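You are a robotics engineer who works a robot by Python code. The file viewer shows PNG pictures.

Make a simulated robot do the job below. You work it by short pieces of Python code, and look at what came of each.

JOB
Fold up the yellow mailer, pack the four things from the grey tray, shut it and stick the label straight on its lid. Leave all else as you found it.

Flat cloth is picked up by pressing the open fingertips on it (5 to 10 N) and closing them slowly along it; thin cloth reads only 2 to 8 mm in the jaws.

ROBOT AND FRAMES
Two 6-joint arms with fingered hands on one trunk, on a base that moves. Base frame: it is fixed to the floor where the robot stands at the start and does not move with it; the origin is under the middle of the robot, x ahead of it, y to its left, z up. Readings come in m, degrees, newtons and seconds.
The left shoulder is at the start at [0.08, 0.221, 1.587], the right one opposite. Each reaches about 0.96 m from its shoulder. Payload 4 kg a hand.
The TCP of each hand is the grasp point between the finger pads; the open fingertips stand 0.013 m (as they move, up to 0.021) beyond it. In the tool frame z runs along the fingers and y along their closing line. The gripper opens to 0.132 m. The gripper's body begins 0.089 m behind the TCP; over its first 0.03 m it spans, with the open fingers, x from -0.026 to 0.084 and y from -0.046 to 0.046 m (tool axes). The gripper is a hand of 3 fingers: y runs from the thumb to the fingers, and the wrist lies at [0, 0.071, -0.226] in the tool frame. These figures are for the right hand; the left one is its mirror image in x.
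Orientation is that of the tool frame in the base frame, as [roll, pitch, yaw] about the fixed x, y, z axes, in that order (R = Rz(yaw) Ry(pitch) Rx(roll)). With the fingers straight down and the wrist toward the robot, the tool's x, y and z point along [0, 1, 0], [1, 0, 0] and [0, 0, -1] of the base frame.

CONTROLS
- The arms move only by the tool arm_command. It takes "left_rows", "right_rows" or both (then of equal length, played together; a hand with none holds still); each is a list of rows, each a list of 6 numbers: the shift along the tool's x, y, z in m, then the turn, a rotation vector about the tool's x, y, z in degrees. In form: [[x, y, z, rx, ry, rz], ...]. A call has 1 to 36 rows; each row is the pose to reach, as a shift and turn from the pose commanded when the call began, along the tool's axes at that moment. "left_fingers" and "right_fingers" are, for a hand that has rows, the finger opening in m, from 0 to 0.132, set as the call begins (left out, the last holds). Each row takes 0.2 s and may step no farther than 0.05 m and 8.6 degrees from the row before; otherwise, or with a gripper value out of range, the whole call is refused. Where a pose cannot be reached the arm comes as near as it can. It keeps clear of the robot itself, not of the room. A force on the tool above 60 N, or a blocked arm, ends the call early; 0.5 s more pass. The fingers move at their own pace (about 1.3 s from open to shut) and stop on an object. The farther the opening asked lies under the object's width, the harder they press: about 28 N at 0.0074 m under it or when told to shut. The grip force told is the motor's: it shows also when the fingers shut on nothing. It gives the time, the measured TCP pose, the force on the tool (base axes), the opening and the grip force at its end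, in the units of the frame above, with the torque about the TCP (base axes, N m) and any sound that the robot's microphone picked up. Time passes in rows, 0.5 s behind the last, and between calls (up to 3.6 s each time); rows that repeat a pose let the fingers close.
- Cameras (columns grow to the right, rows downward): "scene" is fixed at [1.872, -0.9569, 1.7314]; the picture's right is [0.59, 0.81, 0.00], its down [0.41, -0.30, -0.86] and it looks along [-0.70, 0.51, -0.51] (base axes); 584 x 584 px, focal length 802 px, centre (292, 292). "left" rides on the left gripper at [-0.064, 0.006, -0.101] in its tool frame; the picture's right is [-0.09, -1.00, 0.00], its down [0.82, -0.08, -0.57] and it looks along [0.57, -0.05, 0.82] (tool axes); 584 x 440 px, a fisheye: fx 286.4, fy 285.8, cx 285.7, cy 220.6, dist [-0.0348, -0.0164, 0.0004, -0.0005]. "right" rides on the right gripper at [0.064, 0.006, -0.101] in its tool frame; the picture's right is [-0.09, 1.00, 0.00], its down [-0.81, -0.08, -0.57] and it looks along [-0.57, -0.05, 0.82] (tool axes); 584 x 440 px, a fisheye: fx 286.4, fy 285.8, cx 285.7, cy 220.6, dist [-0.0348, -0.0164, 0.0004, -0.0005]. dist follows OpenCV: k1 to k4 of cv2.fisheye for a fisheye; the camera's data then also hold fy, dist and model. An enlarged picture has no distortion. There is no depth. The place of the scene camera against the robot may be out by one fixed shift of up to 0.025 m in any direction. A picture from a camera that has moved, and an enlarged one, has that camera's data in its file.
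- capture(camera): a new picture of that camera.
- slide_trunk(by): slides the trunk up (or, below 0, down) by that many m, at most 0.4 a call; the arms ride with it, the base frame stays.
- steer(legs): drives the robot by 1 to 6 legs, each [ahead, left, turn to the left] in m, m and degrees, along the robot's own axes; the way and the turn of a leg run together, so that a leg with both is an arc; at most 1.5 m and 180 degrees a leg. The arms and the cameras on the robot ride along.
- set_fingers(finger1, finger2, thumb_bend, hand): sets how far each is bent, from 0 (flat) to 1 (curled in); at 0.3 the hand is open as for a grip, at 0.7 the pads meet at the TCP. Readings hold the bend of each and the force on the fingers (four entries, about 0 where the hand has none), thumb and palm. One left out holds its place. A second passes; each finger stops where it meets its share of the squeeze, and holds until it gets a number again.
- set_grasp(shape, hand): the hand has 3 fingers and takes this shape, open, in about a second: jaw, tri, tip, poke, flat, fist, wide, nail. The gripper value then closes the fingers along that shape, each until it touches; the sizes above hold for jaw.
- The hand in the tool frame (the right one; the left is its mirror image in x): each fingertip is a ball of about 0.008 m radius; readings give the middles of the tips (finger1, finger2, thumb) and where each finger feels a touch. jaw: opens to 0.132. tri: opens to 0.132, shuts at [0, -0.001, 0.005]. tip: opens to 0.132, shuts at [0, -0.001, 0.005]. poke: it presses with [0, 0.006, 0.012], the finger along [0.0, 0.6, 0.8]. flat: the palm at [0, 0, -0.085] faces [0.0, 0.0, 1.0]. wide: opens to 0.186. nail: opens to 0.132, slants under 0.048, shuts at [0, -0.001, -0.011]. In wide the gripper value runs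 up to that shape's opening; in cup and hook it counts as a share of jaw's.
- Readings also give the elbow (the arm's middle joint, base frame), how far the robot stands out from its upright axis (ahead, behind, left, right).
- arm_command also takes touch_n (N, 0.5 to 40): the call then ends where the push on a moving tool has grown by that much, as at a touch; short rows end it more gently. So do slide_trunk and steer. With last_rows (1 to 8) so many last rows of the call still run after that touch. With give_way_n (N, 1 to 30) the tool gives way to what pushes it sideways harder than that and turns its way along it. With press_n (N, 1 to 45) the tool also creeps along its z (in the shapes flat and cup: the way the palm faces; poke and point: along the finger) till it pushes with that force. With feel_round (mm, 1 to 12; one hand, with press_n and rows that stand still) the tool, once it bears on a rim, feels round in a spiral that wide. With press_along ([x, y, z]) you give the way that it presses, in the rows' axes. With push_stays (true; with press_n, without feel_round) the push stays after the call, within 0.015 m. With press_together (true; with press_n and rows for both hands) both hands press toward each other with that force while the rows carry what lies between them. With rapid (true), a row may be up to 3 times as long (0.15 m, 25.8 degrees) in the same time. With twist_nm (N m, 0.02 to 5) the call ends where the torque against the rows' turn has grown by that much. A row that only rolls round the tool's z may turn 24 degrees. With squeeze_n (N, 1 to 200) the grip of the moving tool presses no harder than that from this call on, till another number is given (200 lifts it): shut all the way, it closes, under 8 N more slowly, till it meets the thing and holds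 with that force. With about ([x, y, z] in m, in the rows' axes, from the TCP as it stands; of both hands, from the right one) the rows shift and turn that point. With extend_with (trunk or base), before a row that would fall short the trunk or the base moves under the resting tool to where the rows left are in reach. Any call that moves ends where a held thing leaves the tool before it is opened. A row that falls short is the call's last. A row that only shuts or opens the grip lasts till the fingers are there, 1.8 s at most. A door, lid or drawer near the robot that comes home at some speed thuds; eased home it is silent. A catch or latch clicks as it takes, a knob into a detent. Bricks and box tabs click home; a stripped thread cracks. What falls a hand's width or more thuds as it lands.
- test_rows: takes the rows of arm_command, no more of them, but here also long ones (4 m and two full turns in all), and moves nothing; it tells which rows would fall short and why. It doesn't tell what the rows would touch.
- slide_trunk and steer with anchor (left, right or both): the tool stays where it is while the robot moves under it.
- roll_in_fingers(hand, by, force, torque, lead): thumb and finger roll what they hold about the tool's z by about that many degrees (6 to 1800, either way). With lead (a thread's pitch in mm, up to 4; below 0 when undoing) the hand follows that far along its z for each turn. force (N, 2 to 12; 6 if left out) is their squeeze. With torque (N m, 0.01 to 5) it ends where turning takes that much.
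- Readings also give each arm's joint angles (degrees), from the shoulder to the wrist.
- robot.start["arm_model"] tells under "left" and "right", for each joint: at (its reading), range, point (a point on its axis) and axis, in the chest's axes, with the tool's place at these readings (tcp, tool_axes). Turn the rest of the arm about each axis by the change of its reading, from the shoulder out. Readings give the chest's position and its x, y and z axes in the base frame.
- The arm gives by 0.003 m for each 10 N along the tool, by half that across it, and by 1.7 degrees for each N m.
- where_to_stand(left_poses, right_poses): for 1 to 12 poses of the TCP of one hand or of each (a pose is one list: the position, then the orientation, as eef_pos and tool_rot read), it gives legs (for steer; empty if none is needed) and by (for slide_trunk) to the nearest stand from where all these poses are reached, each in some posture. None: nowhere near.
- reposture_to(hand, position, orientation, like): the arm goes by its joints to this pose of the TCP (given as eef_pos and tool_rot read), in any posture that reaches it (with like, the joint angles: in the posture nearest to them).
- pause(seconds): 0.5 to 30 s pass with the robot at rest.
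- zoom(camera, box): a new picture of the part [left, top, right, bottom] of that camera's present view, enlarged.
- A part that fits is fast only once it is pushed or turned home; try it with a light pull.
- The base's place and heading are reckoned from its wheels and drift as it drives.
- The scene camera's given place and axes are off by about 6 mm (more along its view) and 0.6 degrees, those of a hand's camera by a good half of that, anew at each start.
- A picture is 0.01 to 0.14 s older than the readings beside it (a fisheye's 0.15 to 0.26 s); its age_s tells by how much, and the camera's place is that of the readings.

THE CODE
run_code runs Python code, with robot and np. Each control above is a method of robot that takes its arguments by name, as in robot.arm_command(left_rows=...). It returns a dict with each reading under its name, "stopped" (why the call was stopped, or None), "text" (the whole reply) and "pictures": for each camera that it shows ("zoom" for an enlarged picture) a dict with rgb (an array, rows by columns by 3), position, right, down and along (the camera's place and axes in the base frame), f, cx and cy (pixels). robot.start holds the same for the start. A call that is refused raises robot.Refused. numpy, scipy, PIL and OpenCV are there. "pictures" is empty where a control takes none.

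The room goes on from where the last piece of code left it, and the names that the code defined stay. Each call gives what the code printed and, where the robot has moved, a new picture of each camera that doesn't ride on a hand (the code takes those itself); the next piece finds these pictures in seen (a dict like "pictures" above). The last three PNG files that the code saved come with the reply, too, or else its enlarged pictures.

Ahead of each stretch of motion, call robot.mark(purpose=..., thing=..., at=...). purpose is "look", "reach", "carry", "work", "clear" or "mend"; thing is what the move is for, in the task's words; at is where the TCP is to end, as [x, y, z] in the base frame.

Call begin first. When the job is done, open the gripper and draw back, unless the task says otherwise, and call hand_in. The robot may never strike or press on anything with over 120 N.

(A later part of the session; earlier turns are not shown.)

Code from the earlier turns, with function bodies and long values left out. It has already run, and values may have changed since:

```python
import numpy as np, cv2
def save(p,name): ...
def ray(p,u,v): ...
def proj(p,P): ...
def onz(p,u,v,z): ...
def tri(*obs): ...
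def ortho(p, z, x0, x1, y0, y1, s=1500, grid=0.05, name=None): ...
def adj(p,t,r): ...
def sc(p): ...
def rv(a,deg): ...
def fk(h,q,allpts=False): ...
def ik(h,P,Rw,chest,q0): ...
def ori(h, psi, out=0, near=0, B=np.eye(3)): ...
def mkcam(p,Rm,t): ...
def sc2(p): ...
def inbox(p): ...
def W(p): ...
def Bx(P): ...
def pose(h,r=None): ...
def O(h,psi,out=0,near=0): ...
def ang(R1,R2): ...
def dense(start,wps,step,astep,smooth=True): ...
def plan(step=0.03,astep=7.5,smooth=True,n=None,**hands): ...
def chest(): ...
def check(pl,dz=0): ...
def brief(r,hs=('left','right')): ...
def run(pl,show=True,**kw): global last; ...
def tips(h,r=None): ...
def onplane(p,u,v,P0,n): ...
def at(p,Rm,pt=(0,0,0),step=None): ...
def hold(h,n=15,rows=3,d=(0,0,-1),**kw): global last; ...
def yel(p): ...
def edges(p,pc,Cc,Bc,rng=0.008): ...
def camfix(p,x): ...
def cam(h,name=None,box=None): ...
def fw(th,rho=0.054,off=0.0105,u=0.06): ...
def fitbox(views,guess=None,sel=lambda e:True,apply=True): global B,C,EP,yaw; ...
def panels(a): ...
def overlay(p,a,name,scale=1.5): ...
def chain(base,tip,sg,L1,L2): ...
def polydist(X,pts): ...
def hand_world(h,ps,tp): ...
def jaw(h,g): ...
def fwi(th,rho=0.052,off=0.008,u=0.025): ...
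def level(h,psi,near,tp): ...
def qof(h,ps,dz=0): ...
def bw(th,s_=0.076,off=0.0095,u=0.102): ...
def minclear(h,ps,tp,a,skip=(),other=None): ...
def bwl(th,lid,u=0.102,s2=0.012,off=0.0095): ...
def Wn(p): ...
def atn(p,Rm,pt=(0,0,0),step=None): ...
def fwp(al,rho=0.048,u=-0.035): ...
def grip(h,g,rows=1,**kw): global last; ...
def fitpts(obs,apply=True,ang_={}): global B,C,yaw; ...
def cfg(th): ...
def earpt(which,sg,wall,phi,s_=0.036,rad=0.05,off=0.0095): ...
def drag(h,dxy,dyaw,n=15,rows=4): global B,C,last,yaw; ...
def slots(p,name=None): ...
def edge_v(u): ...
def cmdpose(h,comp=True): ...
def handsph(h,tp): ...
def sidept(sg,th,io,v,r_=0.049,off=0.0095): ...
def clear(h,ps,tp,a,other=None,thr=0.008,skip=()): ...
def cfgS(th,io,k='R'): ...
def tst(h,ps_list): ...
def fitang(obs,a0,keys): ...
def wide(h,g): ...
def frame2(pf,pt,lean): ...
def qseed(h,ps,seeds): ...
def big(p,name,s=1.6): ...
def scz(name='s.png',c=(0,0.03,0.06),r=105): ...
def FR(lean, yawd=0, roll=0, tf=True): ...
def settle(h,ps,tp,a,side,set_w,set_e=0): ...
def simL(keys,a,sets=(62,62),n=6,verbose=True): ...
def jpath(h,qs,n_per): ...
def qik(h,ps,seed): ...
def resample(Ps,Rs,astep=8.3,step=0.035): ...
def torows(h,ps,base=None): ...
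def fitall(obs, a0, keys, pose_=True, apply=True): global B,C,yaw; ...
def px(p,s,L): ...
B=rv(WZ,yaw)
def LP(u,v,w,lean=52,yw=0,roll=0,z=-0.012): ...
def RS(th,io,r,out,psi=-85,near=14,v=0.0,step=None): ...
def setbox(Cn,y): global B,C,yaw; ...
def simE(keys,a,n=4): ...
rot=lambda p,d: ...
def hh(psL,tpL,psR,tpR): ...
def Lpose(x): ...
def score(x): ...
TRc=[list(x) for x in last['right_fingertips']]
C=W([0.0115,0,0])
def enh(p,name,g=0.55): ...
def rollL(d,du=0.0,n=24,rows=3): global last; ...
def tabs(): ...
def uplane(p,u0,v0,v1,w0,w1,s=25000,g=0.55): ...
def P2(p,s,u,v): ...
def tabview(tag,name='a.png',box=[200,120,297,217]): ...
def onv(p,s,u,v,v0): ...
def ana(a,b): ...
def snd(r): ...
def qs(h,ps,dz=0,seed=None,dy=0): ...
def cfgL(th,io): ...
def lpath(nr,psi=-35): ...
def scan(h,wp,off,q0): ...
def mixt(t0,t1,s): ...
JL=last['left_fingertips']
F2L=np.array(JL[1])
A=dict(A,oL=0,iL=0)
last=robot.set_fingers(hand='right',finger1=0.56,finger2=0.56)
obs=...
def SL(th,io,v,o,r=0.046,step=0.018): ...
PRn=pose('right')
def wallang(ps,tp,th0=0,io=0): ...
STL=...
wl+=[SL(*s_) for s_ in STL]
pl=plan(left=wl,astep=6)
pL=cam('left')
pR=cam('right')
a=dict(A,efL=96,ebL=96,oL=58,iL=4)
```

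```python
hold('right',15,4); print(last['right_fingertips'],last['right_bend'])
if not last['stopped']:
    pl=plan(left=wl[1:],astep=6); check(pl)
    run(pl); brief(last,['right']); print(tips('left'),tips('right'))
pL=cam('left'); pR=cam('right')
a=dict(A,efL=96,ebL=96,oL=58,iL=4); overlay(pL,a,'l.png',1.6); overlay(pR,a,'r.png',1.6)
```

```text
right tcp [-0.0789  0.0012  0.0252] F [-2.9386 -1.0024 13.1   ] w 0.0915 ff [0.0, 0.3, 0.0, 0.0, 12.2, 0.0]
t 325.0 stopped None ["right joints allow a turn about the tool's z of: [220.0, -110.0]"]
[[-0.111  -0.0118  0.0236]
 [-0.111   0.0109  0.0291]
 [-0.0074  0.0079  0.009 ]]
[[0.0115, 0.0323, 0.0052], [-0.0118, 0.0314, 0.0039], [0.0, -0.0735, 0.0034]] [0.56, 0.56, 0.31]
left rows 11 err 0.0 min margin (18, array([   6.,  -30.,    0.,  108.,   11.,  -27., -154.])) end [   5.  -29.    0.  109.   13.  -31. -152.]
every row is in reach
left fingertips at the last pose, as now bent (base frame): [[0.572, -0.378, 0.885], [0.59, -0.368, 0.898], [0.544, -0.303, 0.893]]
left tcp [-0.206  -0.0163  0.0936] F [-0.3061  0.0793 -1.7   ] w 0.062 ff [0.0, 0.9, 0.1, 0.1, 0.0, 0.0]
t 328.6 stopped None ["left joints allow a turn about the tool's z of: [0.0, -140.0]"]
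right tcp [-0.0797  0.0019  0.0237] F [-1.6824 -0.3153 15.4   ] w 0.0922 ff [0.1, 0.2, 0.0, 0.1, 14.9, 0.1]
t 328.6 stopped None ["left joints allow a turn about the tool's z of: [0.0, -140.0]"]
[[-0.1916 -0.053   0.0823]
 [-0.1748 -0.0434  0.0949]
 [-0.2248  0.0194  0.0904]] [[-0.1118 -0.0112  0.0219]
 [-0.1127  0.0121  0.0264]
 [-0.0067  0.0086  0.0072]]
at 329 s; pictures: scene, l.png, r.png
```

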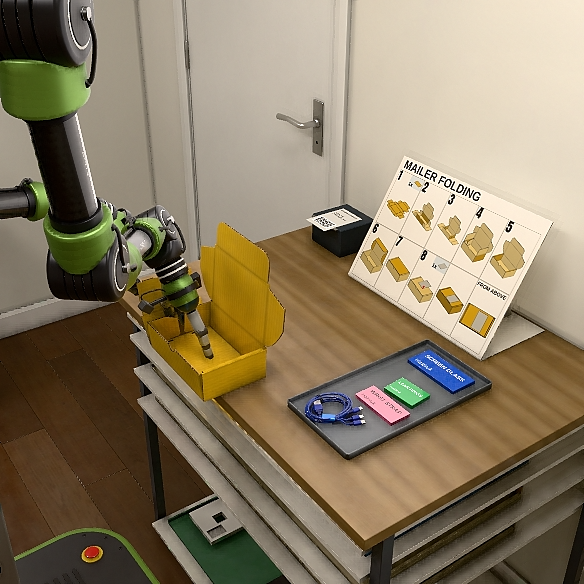

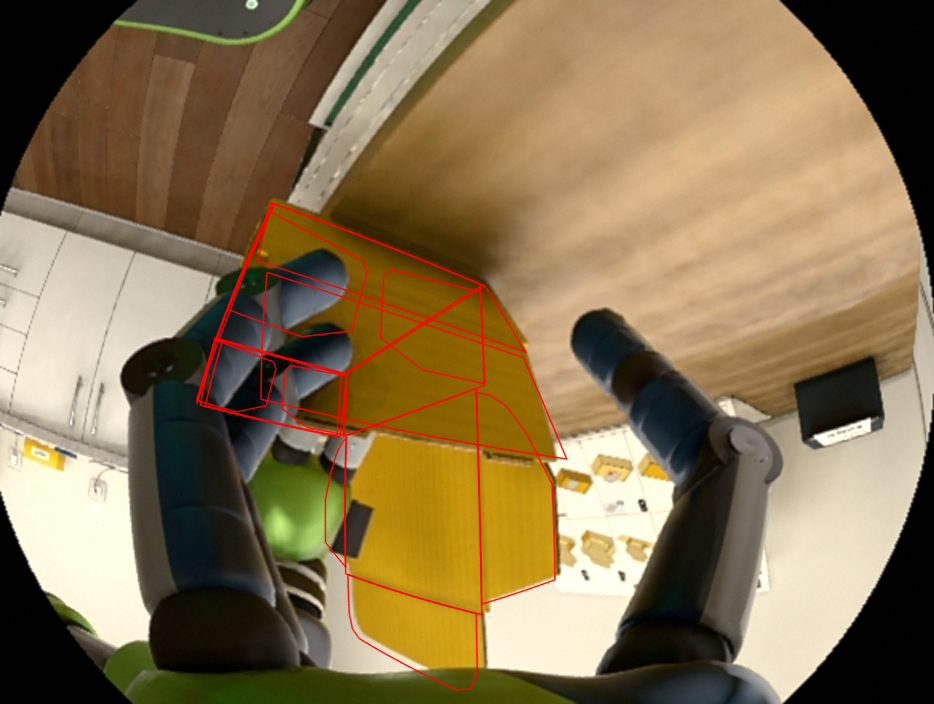

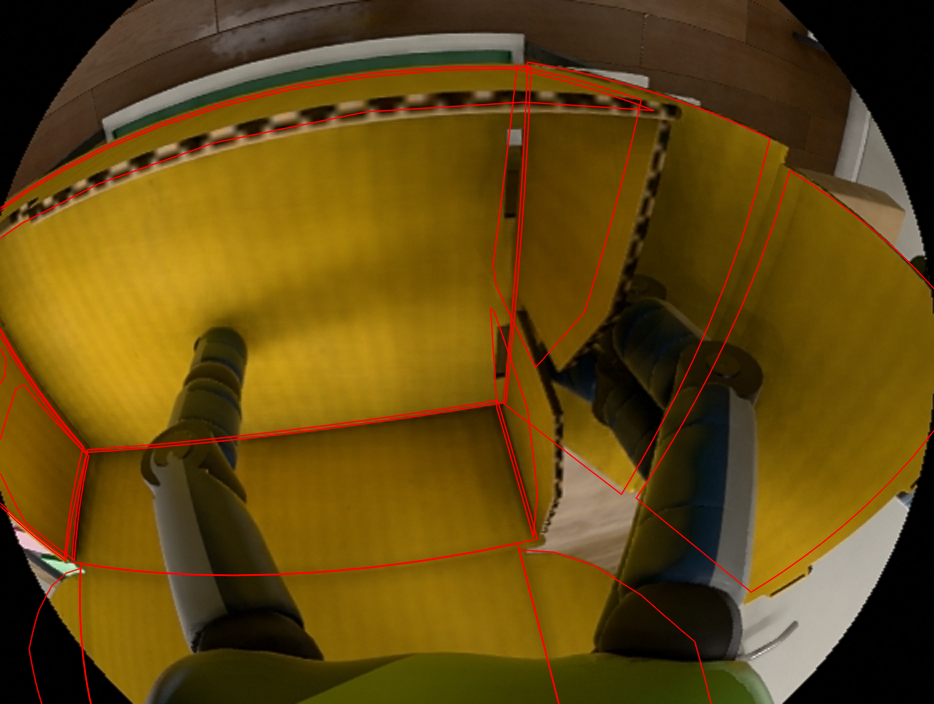

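```python
obs=px(pR,1.6,[(515,172,None,(-.1025,-.0355,0)),(503,352,None,(-.1025,.0355,0)),(88,453,None,(0.1015,0.0663,0)),(786,150,'oL',1),(632,492,'oL',2),(748,600,'iL',2)])+px(pL,1.6,[(275,200,'oL',0),(484,283,'oL',3),(527,345,'oL',2),(556,461,'iL',2)])
A=fitall(obs,dict(A,oL=58,iL=4),['oL','iL'])
FML=(np.array(JL[0])+np.array(JL[1]))/2; JL7=[JL[0],JL[1],[0,-0.009,0.004]]; THL=np.array(JL7[2])
Lps=[at(sidept(-1,th,io,0,r_),O('left',*o),FML) for th,io,r_,o in [(91,45,0.033,(-75,18,16)),(91,66,0.032,(-77,14,17))]]+[at(p_,O('left',*o),THL) for p_,o in (([-0.1215,0.010,0.071],(-78,13,17)),([-0.1182,0.005,0.027],(-83,10,14)),([-0.119,0.005,0.0155],(-84,6,12)))]
F1c=np.array(TRc[0])
for u,o in ((0.0,(-85,30,10)),(0.012,(-85,30,10)),(0.02,(-85,34,10)),(0.03,(-85,30,10))):
    ps=at([u,-0.008,0.008],O('right',*o),F1c)
    print(u,o,np.round([Bx(ps[0]+ps[1]@t) for t in TRc],3).tolist(),[clear('right',ps,TRc,cfgL(90,io),thr=0.02,skip=('f1T','f2T','thT','f1d','f2d')) for io in (75,)],[hh(l_,JL7,ps,TRc) for l_ in Lps[1::1]])
```

```text
shift [-0.0035 -0.0012  0.    ] turn -0.81 C [ 0.7636 -0.3374  0.8037] yaw -4.71 {'oL': np.float64(55.8), 'iL': np.float64(13.2)} [ 1.1  0.2 -0.8 -0.9  2.5 -3.6 -2.1 -4.  -1.7 -1.7 -1.5 -0.3 -1.  -1.3  2.6  1.1  3.5  1.4  4.7  1.8]
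0.0 (-85, 30, 10) [[0.0, -0.008, 0.008], [-0.009, 0.015, 0.012], [-0.009, 0.003, 0.015]] ['thd/base:7 thd/table:9 thp/base:10 thp/table:12 cam/f:12'] [(50, 'f2T', 'f2p'), (42, 'f2T', 'f2p'), (18, 'wrist', 'wrist'), (0, 'wrist', 'wrist')]
0.012 (-85, 30, 10) [[0.012, -0.008, 0.008], [0.003, 0.015, 0.012], [0.003, 0.003, 0.015]] ['thd/base:7 thd/table:9 thp/base:10 thp/table:12 cam/f:12 palm/iR:15 palm/oR:18'] [(61, 'f2T', 'f2p'), (53, 'f2d', 'f2p'), (30, 'wrist', 'wrist'), (12, 'wrist', 'wrist')]
0.02 (-85, 34, 10) [[0.02, -0.008, 0.008], [0.011, 0.015, 0.013], [0.012, 0.003, 0.015]] ['palm/iR:4 palm/oR:6 thd/base:7 thp/base:7 cam/f:9 thd/table:9 thp/iR:9'] [(71, 'f2T', 'f2p'), (63, 'f2d', 'f2p'), (50, 'f2d', 'f2p'), (36, 'wrist', 'wrist')]
0.03 (-85, 30, 10) [[0.03, -0.008, 0.008], [0.021, 0.015, 0.012], [0.021, 0.003, 0.015]] ['thp/iR:5 palm/iR:6 thd/base:7 palm/oR:8 thp/oR:9 thd/table:9 thp/base:10'] [(77, 'f2T', 'f2p'), (70, 'f2d', 'f2p'), (48, 'wrist', 'wrist'), (30, 'wrist', 'wrist')]
at 329 s; pictures: none, as the robot has not moved
```

```python
robot.mark(purpose='work',thing='left side wall of the yellow mailer',at=[float(x) for x in SL(33,0,-0.051,(-35,16,23))[0]])
pl=plan(left=[SL(46,0,-0.048,(-35,22,21)),SL(34,0,-0.050,(-35,16,23))],astep=6); run(pl)
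robot.mark(purpose='clear',thing='left ears of the yellow mailer',at=[float(x) for x in pose('right')[0]+[0,0,0.055]])
last=robot.set_fingers(hand='right',finger1=0.455,finger2=0.455); brief(last,['right']); print(tips('right'))
pR=cam('right'); overlay(pR,dict(A,oL=38,iL=8,efL=78,ebL=78),'r.png',1.6)
```

```text
left tcp [-0.2423 -0.0267  0.0622] F [-0.5322 -0.8466 -0.3   ] w 0.0627 ff [0.0, 0.3, 0.0, 0.1, 0.0, 0.0]
t 329.8 stopped None ["left joints allow a turn about the tool's z of: [0.0, 0.0]"]
right tcp [-0.0763  0.002   0.0238] F [-1.835   0.3504 14.5   ] w 0.1093 ff [0.1, 0.0, 0.0, 0.1, 14.7, 0.0]
t 330.7 stopped None []
[[-0.1245 -0.014   0.0252]
 [-0.1262  0.0099  0.0298]
 [-0.0034  0.0099  0.0073]]
at 331 s; pictures: scene, r.png
```

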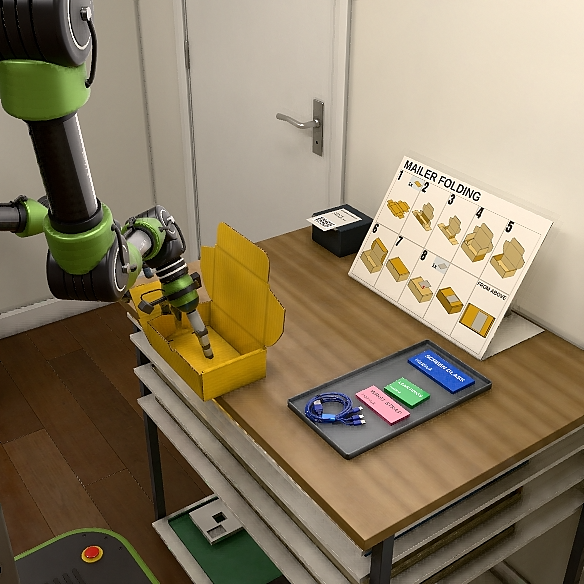

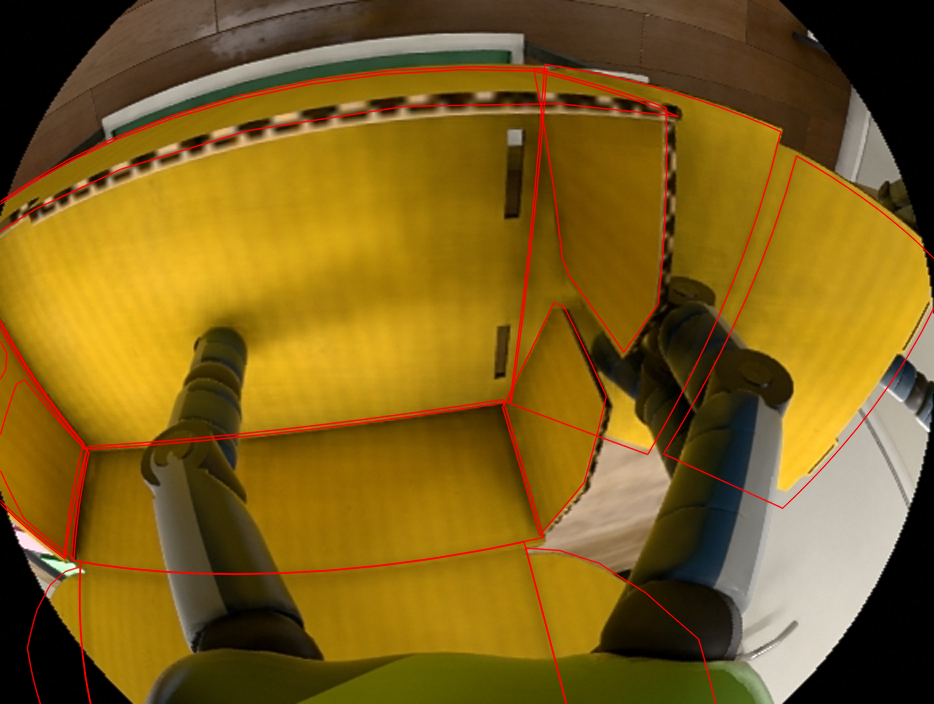

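```python
P0,R0=pose('right')
pl=plan(right=[(P0+B@np.array([-0.003,0,0.012]),R0,0.012),(P0+B@np.array([-0.005,0,0.035]),R0,0.022),(P0+B@np.array([0.0,0,0.056]),R0,0.02)]); run(pl)
if not last['stopped']:
    RP=O('right',-85,31,7)
    wr=[at([-0.045,0.002,0.084],O('right',-87,19,9),step=0.016),at([-0.012,0.002,0.06],O('right',-86,26,8),step=0.016),at([0.011,-0.007,0.0115],RP,F1c,0.014)]
    pl=plan(right=wr); t0=last['right_fingertips']
    cl=[clear('right',ps,mixt(t0,TRc,(i+1)/6),dict(A,oL=38,iL=5,efL=78,ebL=78),thr=0.006) for i,ps in enumerate(pl['right'])]; print(cl); check(pl)
```

```text
right tcp [-0.0721  0.0016  0.0805] F [-0.0175 -1.0048  0.2   ] w 0.1075 ff [0.0, 0.0, 0.1, 0.0, 0.0, 0.0]
t 332.1 stopped None ["right joints allow a turn about the tool's z of: [220.0, -120.0]"]
['', '', '', '', '', '', '', 'f1T/base:3 f1T/table:5 f2T/base:6']
right rows 8 err 0.0 min margin (15, array([ -42.,   -2.,    0.,   92.,  -25., -100.,  -47.])) end [-25.  -9.   0.  87. -13. -74. -62.]
every row is in reach
right fingertips at the last pose, as now bent (base frame): [[0.723, -0.348, 0.837], [0.723, -0.324, 0.841], [0.828, -0.326, 0.778]]
at 332 s; pictures: scene
```

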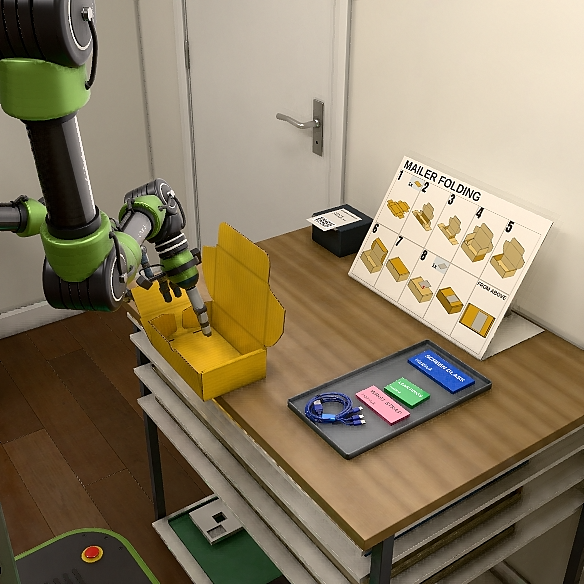

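```python
robot.mark(purpose='work',thing='yellow mailer, holding its base',at=[float(x) for x in wr[-1][0]])
run(pl,right_fingers=0.0); print(tips('right'),last['right_fingertips'])
if not last['stopped']: hold('right',25,4)
pL=cam('left'); pR=cam('right')
a=dict(A,oL=38,iL=5,efL=78,ebL=78); overlay(pL,a,'l.png',1.6); overlay(pR,a,'r.png',1.6); print(tips('left'))
```

```text
right tcp [0.0073 0.0053 0.0233] F [ 6.8356  1.0652 22.9   ] w 0.0345 ff [0.1, 0.0, 0.0, 0.1, 22.4, 0.0]
t 334.3 stopped None ["right joints allow a turn about the tool's z of: [260.0, -70.0]"]
[[-0.0123 -0.0088  0.0267]
 [-0.0147  0.0151  0.0314]
 [ 0.03    0.0091  0.0103]] [[0.0118, 0.0207, 0.0051], [-0.0127, 0.0214, 0.005], [0.0003, -0.0264, 0.0004]]
right tcp [0.0052 0.0055 0.0112] F [ 2.623  -1.3892 16.9   ] w 0.0 ff [12.4, 0.0, 0.0, 0.1, 8.6, 0.1]
t 336.0 stopped None ["right joints allow a turn about the tool's z of: [260.0, -70.0]"]
[[-0.0025 -0.0073  0.0084]
 [-0.0015  0.0174  0.0115]
 [ 0.0073  0.0057  0.0086]]
[[-0.2279 -0.0618  0.0458]
 [-0.209  -0.0518  0.0567]
 [-0.2623  0.0075  0.0664]]
at 336 s; pictures: scene, l.png, r.png
```

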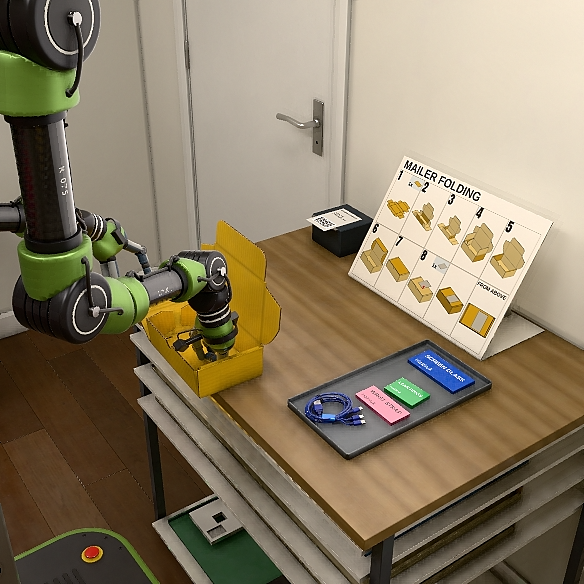

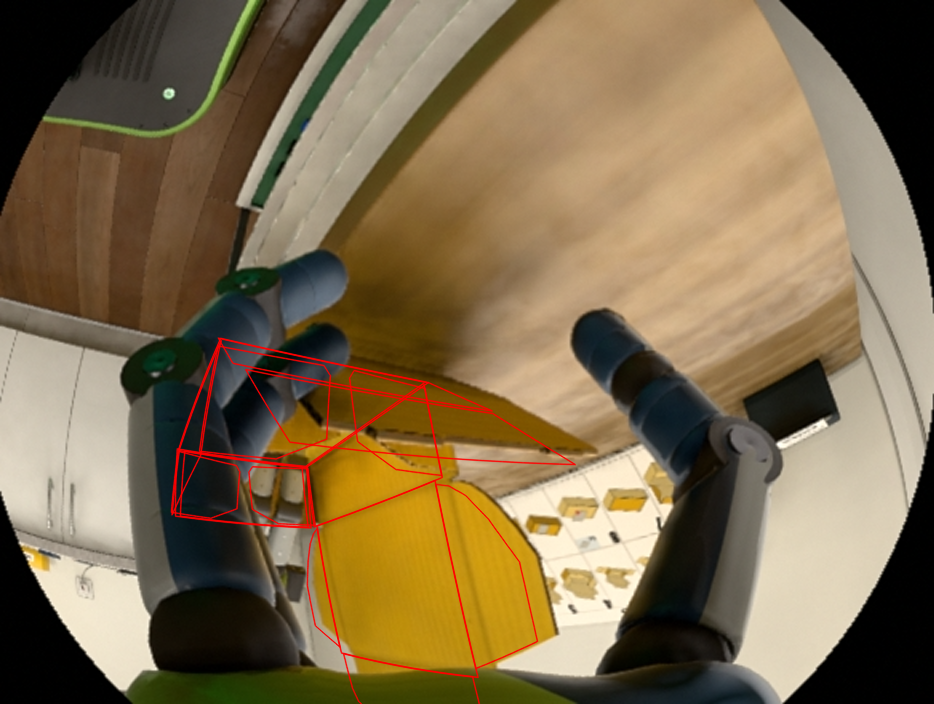

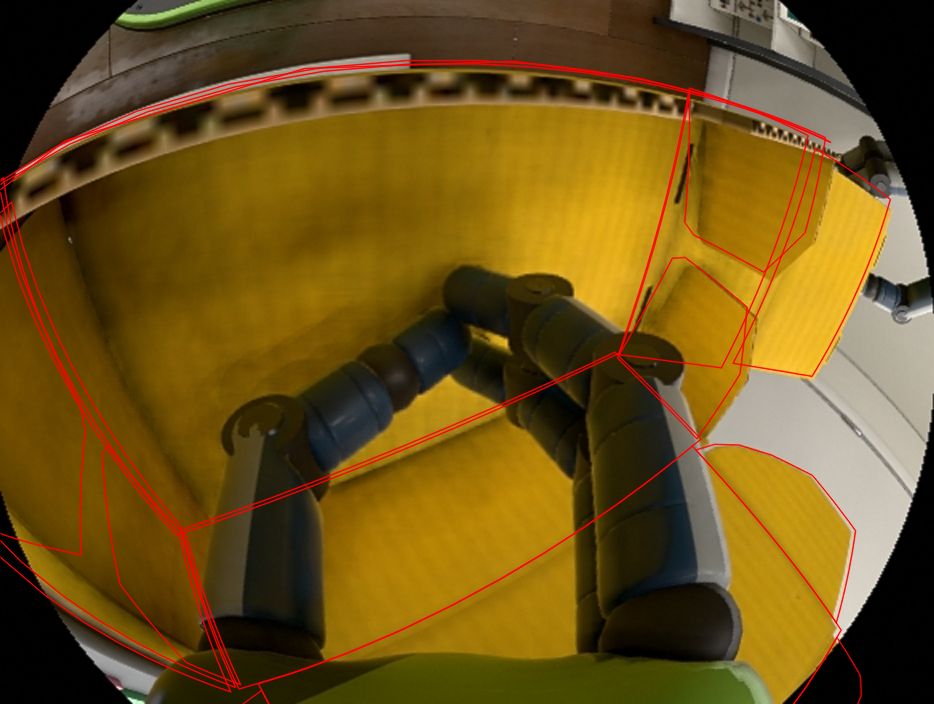

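```python
obs=px(pR,1.6,[(684,173,None,(-.1025,-.0355,0)),(644,305,None,(-.1025,.0355,0)),(209,517,None,(0.1015,0.0663,0)),(890,203,'iL',1),(815,376,'iL',2),(855,531,'wL',4),(836,621,'wL',5),(708,445,'b',3)])
obs+=px(pL,1.6,[(598,452,'iL',2),(545,548,'wL',4),(556,635,'wL',5)])
s7=scz(None,c=(0.0,0.0,0.05),r=100); big(s7,'s.png',1.6)
A=fitall(obs,dict(A,oL=38,iL=5,efL=78,ebL=78),['oL','iL','b'])
overlay(pL,A,'l.png',1.6); overlay(pR,A,'r.png',1.6); overlay(s7,A,'s.png',1.6); print(tips('left'),tips('right'))
```

```text
shift [-0.0104 -0.0001  0.    ] turn -1.46 C [ 0.7532 -0.3366  0.8037] yaw -6.18 {'oL': np.float64(35.8), 'iL': np.float64(7.9), 'b': np.float64(81.7)} [ -2.4  -4.1  -3.1  -0.5  -0.8   0.4  -2.1   1.3  -2.9  -0.5 -32.1 -32.    3.5 -53.5  -3.3  -3.3   0.5   1.1   0.7   4.1   7.1  -2.6]
[[-0.2158 -0.0673  0.0458]
 [-0.1972 -0.0567  0.0567]
 [-0.252   0.0011  0.0664]] [[ 0.0081 -0.007   0.0084]
 [ 0.0085  0.0176  0.0115]
 [ 0.0176  0.0062  0.0086]]
at 336 s; pictures: l.png, r.png, s.png
```

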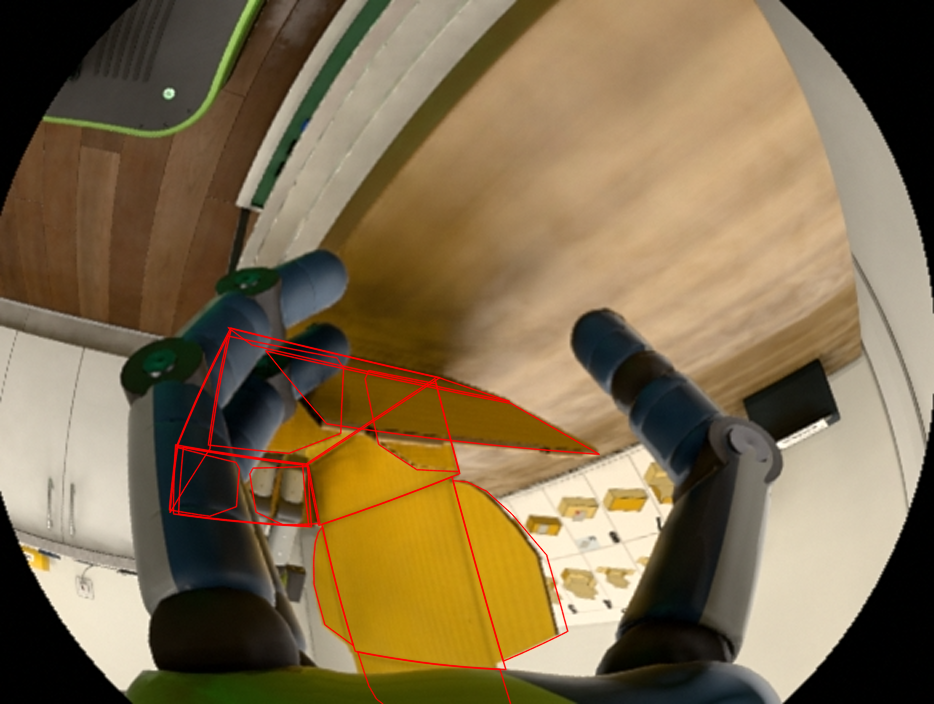

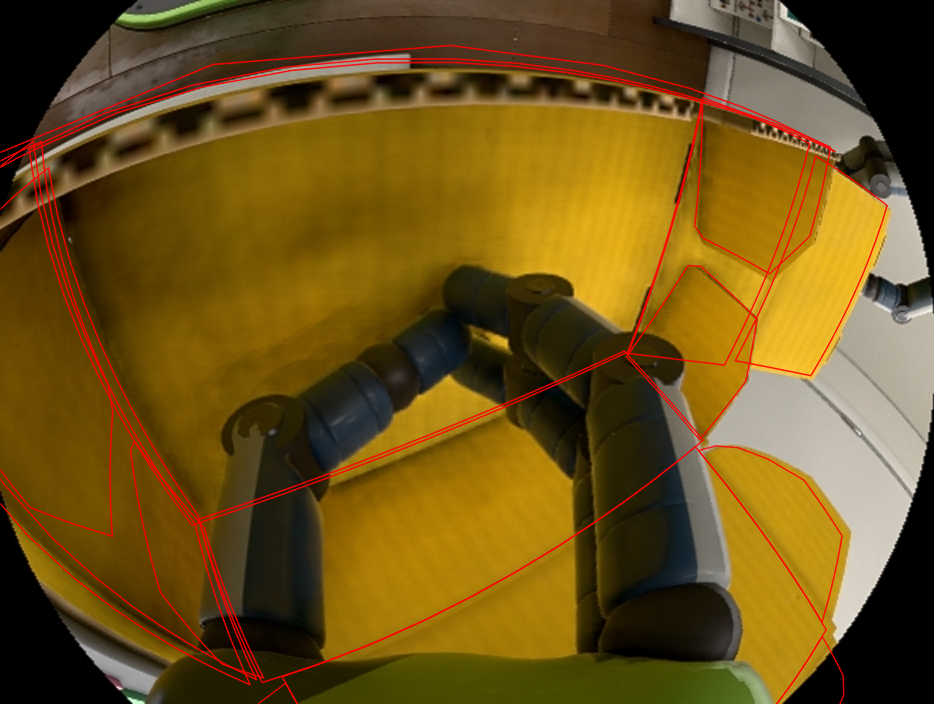

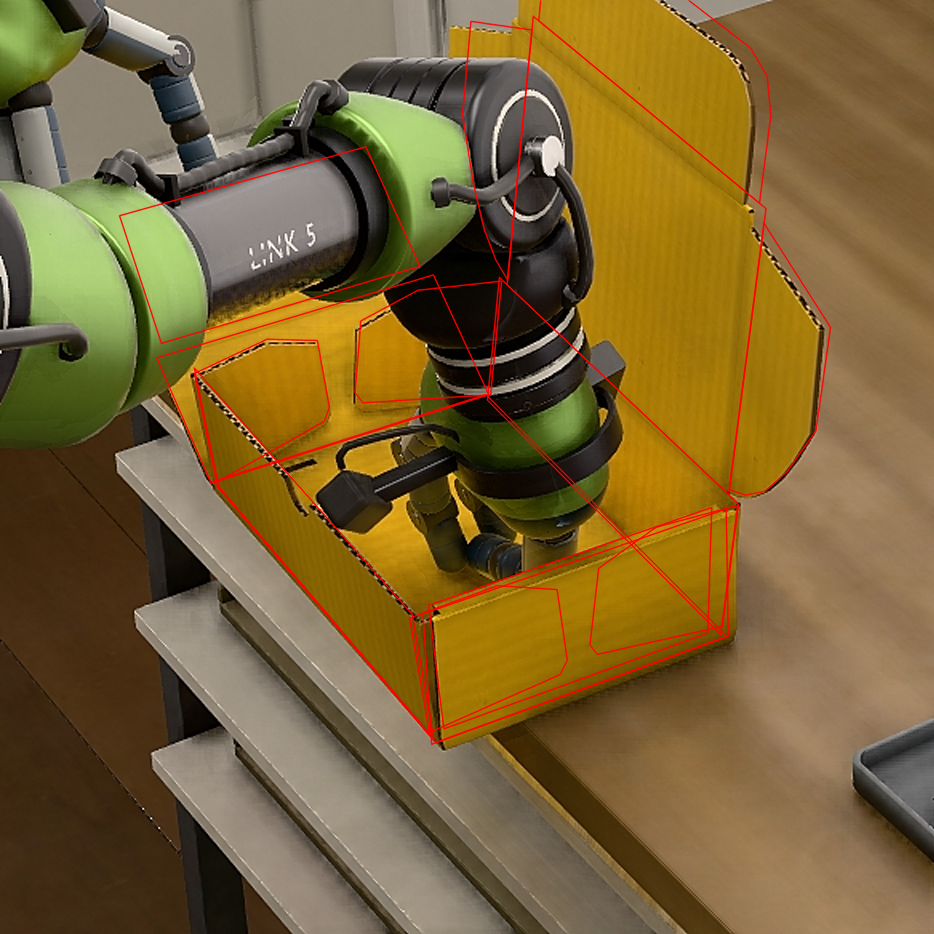

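```python
obs=px(pR,1.6,[(684,173,None,(-.1025,-.0355,0)),(644,305,None,(-.1025,.0355,0)),(209,517,None,(0.1015,0.0663,0)),(890,203,'iL',1),(815,376,'iL',2)])+px(pL,1.6,[(598,452,'iL',2)])
obs+=px(s7,1.6,[(443,748,None,(0.110,-0.0685,-0.002)),(735,637,None,(0.110,0.0685,-0.002)),(215,484,'base',0)])
A=fitall(obs,dict(A,b=85.5),['oL','iL'])
wl=[SL(46,0,-0.047,(-35,22,21)),SL(62,0,-0.040,(-36,27,19)),SL(78,0,-0.030,(-39,29,18)),SL(90,6,-0.016,(-45,29,17),r=0.043)]
pl=plan(left=wl,astep=6); check(pl); PRn=pose('right')
print([hh(ps,JL,PRn,last['right_fingertips'])[0] for ps in pl['left']])
robot.mark(purpose='work',thing='left side wall of the yellow mailer',at=[float(x) for x in wl[-1][0]])
run(pl); brief(last,['right']); print(tips('left'),tips('right'))
if not last['stopped']:
    last=robot.set_fingers(hand='left',thumb_bend=0.70); brief(last); print(last['left_fingertips'],last['left_bend'])
pL=cam('left'); pR=cam('right')
a=dict(A,oL=85,iL=18,efL=88,ebL=88); overlay(pL,a,'l.png',1.6); overlay(pR,a,'r.png',1.6)
```

```text
shift [0.0005 0.0015 0.    ] turn 0.73 C [ 0.7538 -0.3352  0.8037] yaw -5.45 {'oL': np.float64(40.3), 'iL': np.float64(-0.9)} [-3.2 -4.  -3.2 -0.3  1.4  2.6 -1.4  0.5 -1.9 -1.2  0.1  1.5 -0.9 -0.1  0.4  0.3 -0.7 -1. ]
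left rows 7 err 0.0 min margin (4, array([  12.,  -28.,    0.,  107.,   22.,  -30., -168.])) end [  -7.  -23.    0.  109.   -5.  -42. -123.]
every row is in reach
left fingertips at the last pose, as now bent (base frame): [[0.622, -0.351, 0.904], [0.638, -0.339, 0.917], [0.587, -0.279, 0.902]]
[187, 180, 167, 155, 142, 127, 113]
left tcp [-0.1489  0.0072  0.1072] F [-1.0525  0.5023 -0.3   ] w 0.0616 ff [0.1, 0.6, 0.0, 0.0, 0.1, 0.0]
t 338.3 stopped None ["left joints allow a turn about the tool's z of: [20.0, -120.0]"]
right tcp [0.015  0.0044 0.0108] F [ 4.0769 -0.6156 22.7   ] w 0.0 ff [18.5, 0.0, 0.0, 0.0, 9.7, 0.0]
t 338.3 stopped None ["left joints allow a turn about the tool's z of: [20.0, -120.0]"]
[[-0.1293 -0.0283  0.101 ]
 [-0.1147 -0.0149  0.1144]
 [-0.1715  0.0397  0.0989]] [[ 0.0093 -0.0079  0.0084]
 [ 0.0081  0.0161  0.0111]
 [ 0.017   0.0046  0.0082]]
left tcp [-0.1489  0.0072  0.1073] F [-1.3557 -0.5311  0.3   ] w 0.0358 ff [0.0, 0.8, 0.0, 0.1, 0.1, 0.0]
right tcp [0.015  0.0044 0.0108] F [ 4.0864 -0.7152 24.9   ] w 0.0 ff [18.5, 0.0, 0.0, 0.0, 9.6, 0.0]
t 339.2 stopped None []
[[-0.0118, 0.0389, 0.0056], [0.0128, 0.0384, 0.0047], [-0.0002, -0.0095, 0.0041]] [0.51, 0.52, 0.69]
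at 339 s; pictures: scene, l.png, r.png
```

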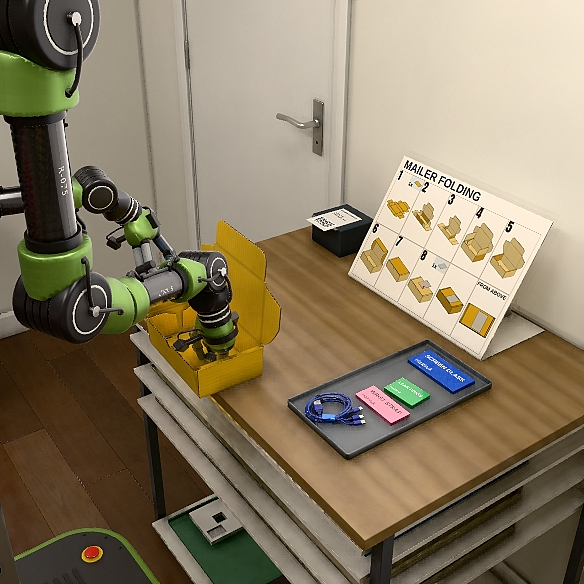

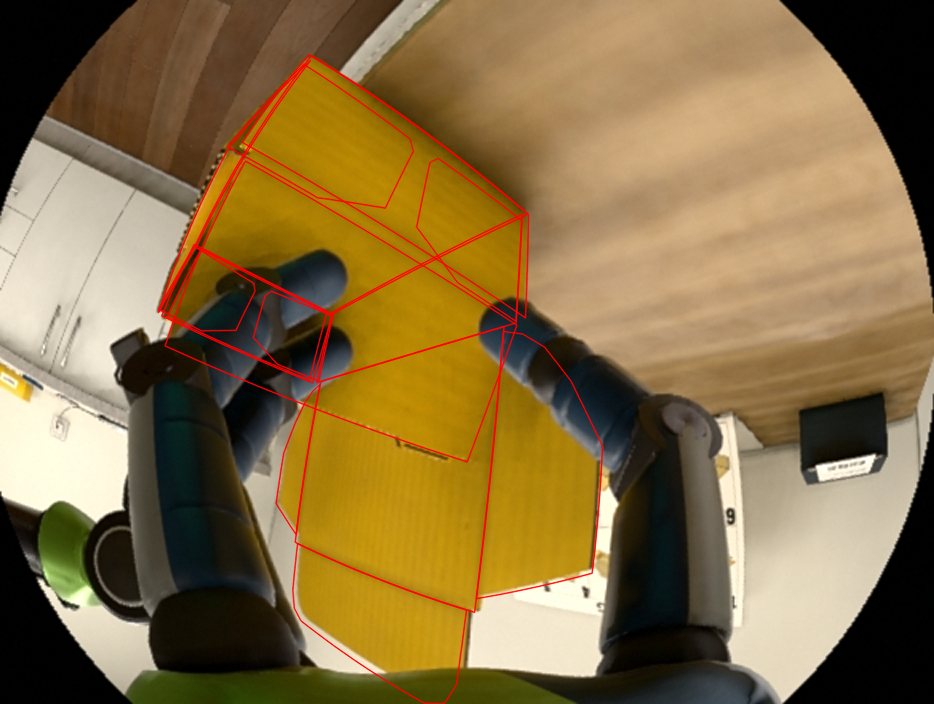

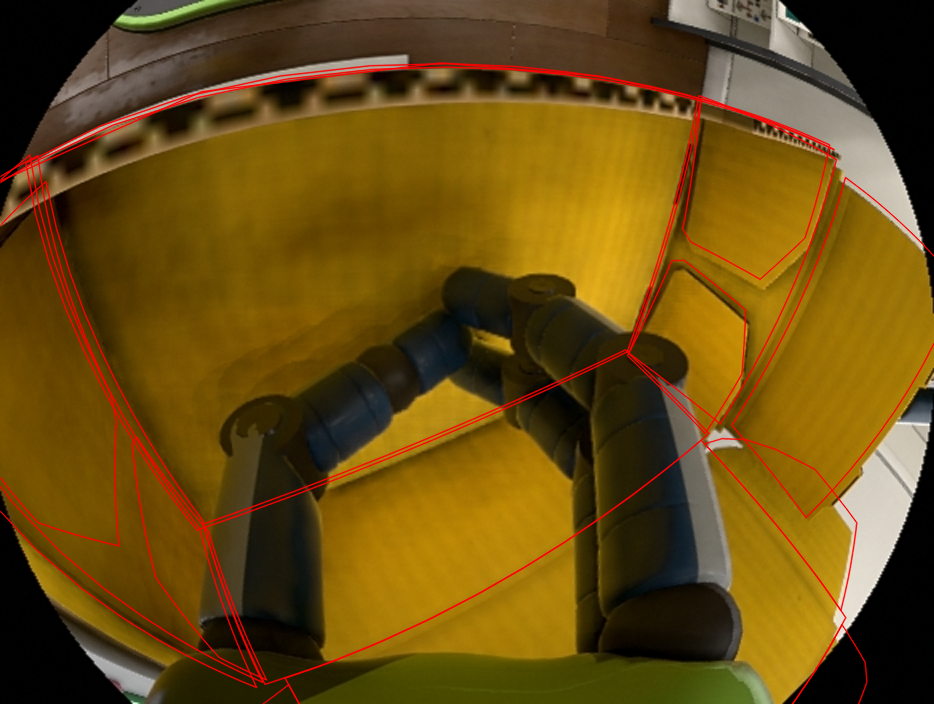

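```python
JL7=last['left_fingertips']; FML=(np.array(JL7[0])+np.array(JL7[1]))/2; THL=np.array(JL7[2])
def RL_(th,io,r,o,v=0.0,step=None): return at(sidept(-1,th,io,v,r),O('left',*o),FML,step)
wl=[RL_(90,22,0.037,(-60,26,17),v=-0.010),RL_(91,45,0.033,(-74,19,16),v=-0.003),RL_(91,66,0.032,(-77,15,17))]
pl=plan(left=wl,step=0.012,astep=5.5); check(pl); PRn=pose('right')
print([hh(ps,JL7,PRn,last['right_fingertips'])[0] for ps in pl['left']])
robot.mark(purpose='work',thing='left side wall of the yellow mailer',at=[float(x) for x in wl[-1][0]])
run(pl); brief(last,['right']); print(tips('left'),tips('right'))
pL=cam('left'); pR=cam('right')
a=dict(A,oL=91,iL=72,efL=90,ebL=90); overlay(pL,a,'l.png',1.6); overlay(pR,a,'r.png',1.6)
```

```text
left rows 7 err 0.0 min margin (38, array([-28., -15.,   0., 104., -33., -77., -70.])) end [-28. -15.   0. 104. -33. -77. -70.]
every row is in reach
left fingertips at the last pose, as now bent (base frame): [[0.672, -0.339, 0.888], [0.678, -0.317, 0.896], [0.631, -0.31, 0.884]]
[108, 102, 97, 92, 87, 82, 69]
left tcp [-0.1164  0.0096  0.0878] F [-2.5833 -1.3514  2.1   ] w 0.0312 ff [3.9, 0.1, 0.0, 0.0, 0.0, 0.0]
t 341.1 stopped None ["left joints allow a turn about the tool's z of: [70.0, -260.0]"]
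right tcp [0.0148 0.0045 0.0108] F [ 3.5697 -0.5635 23.9   ] w 0.0 ff [18.7, 0.0, 0.0, 0.0, 9.5, 0.0]
t 341.1 stopped None ["left joints allow a turn about the tool's z of: [70.0, -260.0]"]
[[-0.084  -0.0105  0.0857]
 [-0.0765  0.0107  0.094 ]
 [-0.1239  0.0139  0.0824]] [[ 0.0092 -0.0078  0.0084]
 [ 0.008   0.0162  0.0111]
 [ 0.0169  0.0047  0.0082]]
at 341 s; pictures: scene, l.png, r.png
```

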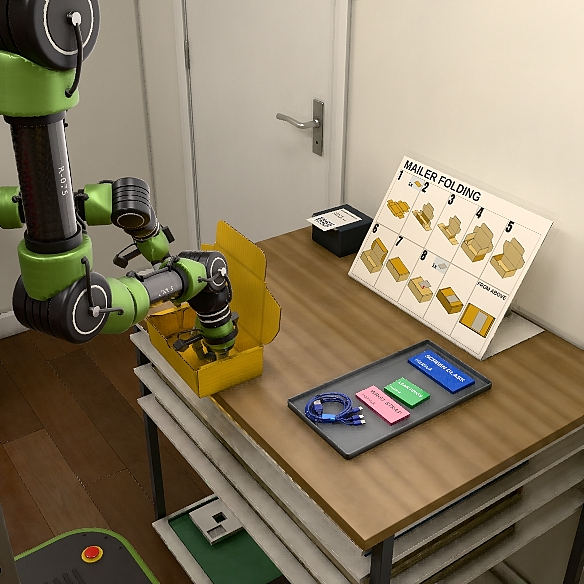

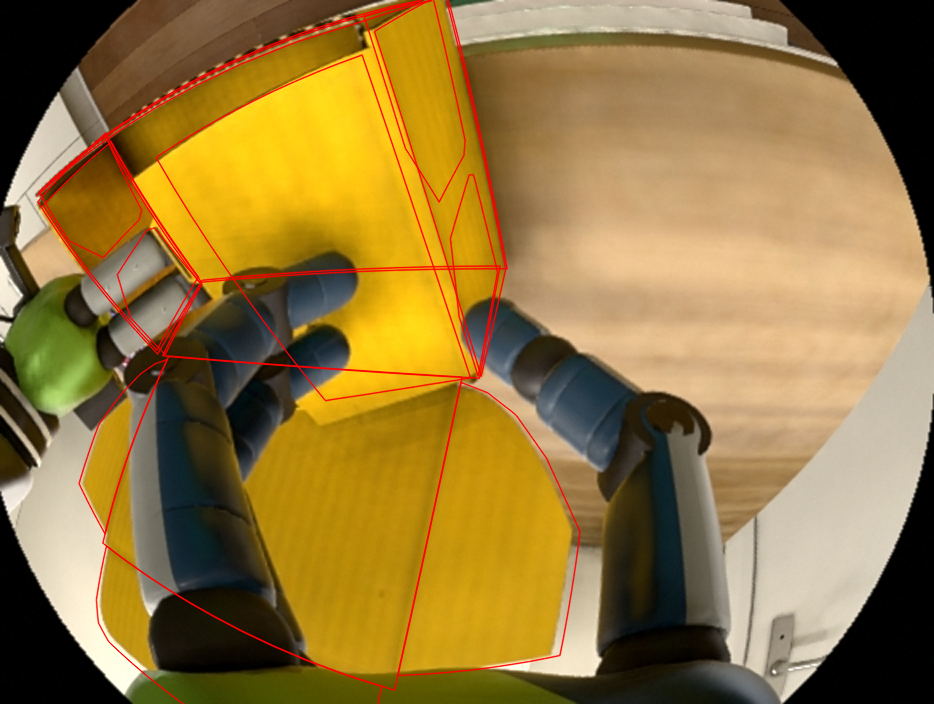

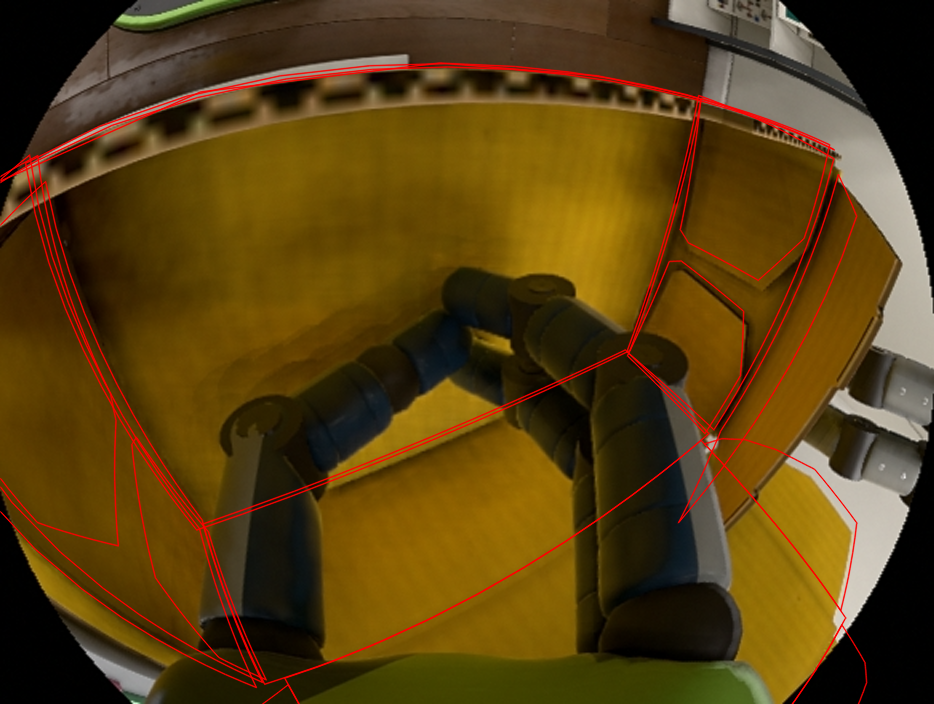

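```python
obs=px(pL,1.6,[(367,46,'iL',0),(133,178,'iL',1),(322,425,'iL',2),(369,19,'oL',1),(505,267,None,(-0.110,0.0685,-0.002))])+px(pR,1.6,[(901,263,'iL',1),(209,517,None,(0.1015,0.0663,0))])
a=fitall(obs,dict(A,oL=91,iL=62,efL=90,ebL=90),['oL','iL'],apply=False)
wl=[at([-0.1220,0.010,0.071],O('left',-78,14,17),THL),at([-0.1205,0.008,0.052],O('left',-80,13,16),THL),at([-0.1193,0.006,0.038],O('left',-82,12,15),THL),at([-0.1188,0.005,0.027],O('left',-83,11,14),THL)]
pl=plan(left=wl,step=0.008,astep=4); check(pl)
for ps in pl['left']: print(np.round([Bx(ps[0]+ps[1]@t) for t in JL7],3).tolist(),hh(ps,JL7,PRn,last['right_fingertips']),clear('left',ps,JL7,dict(A,oL=90,iL=179,efL=90,ebL=90),thr=0.008))
```

```text
shift [ 0.0004 -0.0023  0.    ] turn -0.2 C [ 0.7539 -0.3376  0.8037] yaw -5.65 {'oL': np.float64(90.9), 'iL': np.float64(58.9)} [ -4.5   1.   -0.2  -1.4   0.7   1.4   1.7   3.1   1.7  -1.6   0.5 -15.5  -0.5   1.4]
left rows 7 err 0.0 min margin (35, array([-32., -11.,   0.,  91., -34., -80., -60.])) end [-32. -11.   0.  91. -34. -80. -60.]
every row is in reach
left fingertips at the last pose, as now bent (base frame): [[0.676, -0.342, 0.833], [0.684, -0.32, 0.839], [0.635, -0.319, 0.83]]
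[[-0.079, -0.013, 0.077], [-0.074, 0.01, 0.086], [-0.122, 0.011, 0.074]] (64, 'f2T', 'f2p') 
[[-0.077, -0.013, 0.069], [-0.073, 0.009, 0.078], [-0.122, 0.009, 0.066]] (61, 'f2d', 'f2p') thT/oL:6
[[-0.076, -0.013, 0.061], [-0.073, 0.009, 0.07], [-0.121, 0.009, 0.058]] (58, 'f2d', 'f2p') thT/oL:5
[[-0.075, -0.013, 0.054], [-0.072, 0.009, 0.062], [-0.12, 0.008, 0.051]] (54, 'f2d', 'f2p') thT/oL:4 thT/ebL:7
[[-0.074, -0.014, 0.046], [-0.071, 0.009, 0.054], [-0.12, 0.007, 0.043]] (51, 'f2d', 'f2p') thT/oL:3 thT/ebL:7 thT/iL:8
[[-0.073, -0.014, 0.038], [-0.071, 0.01, 0.046], [-0.119, 0.006, 0.035]] (49, 'f2d', 'f2p') thT/oL:3 thT/ebL:6 thT/iL:7
[[-0.073, -0.014, 0.03], [-0.07, 0.01, 0.037], [-0.119, 0.005, 0.027]] (49, 'f2d', 'f2p') thT/oL:2 thT/ebL:6 thT/iL:7
at 341 s; pictures: scene
```

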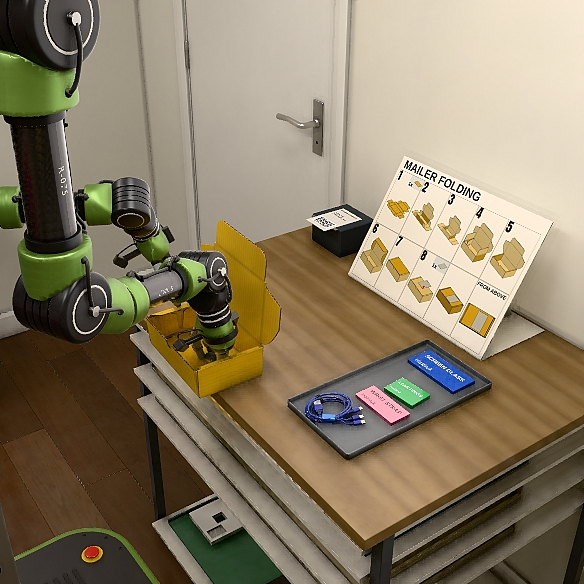

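```python
wl[-1]=at([-0.1185,0.005,0.024],O('left',-83,9,13),THL)
pl=plan(left=wl,step=0.008,astep=4)
robot.mark(purpose='work',thing='left side wall of the yellow mailer',at=[float(x) for x in wl[-1][0]])
run(pl); brief(last,['right']); print(tips('left'),tips('right'),last.get('left_touch'),last['left_fingertips'])
pL=cam('left'); pR=cam('right')
a=dict(A,oL=89,iL=150,efL=90,ebL=90); overlay(pL,a,'l.png',1.6); overlay(pR,a,'r.png',1.6)
```

```text
left tcp [-0.1103  0.0021  0.0308] F [ 1.005  -0.0046  1.8   ] w 0.0372 ff [2.4, 0.0, 0.0, 0.0, 0.1, 0.1]
t 343.2 stopped None ["left joints allow a turn about the tool's z of: [80.0, -250.0]"]
right tcp [0.0148 0.0045 0.0107] F [ 3.5791 -0.6631 24.4   ] w 0.0 ff [19.0, 0.0, 0.0, 0.1, 8.7, 0.0]
t 343.2 stopped None ["left joints allow a turn about the tool's z of: [80.0, -250.0]"]
[[-0.0702 -0.0147  0.0285]
 [-0.0705  0.0088  0.0333]
 [-0.1186  0.0047  0.0257]] [[ 0.0092 -0.0078  0.0083]
 [ 0.008   0.0162  0.011 ]
 [ 0.0169  0.0047  0.0081]] [[-0.0138, 0.036, 0.0078], None, None] [[-0.012, 0.0416, 0.0046], [0.0118, 0.0383, 0.0051], [0.0004, -0.0092, 0.0042]]
at 343 s; pictures: scene, l.png, r.png
```

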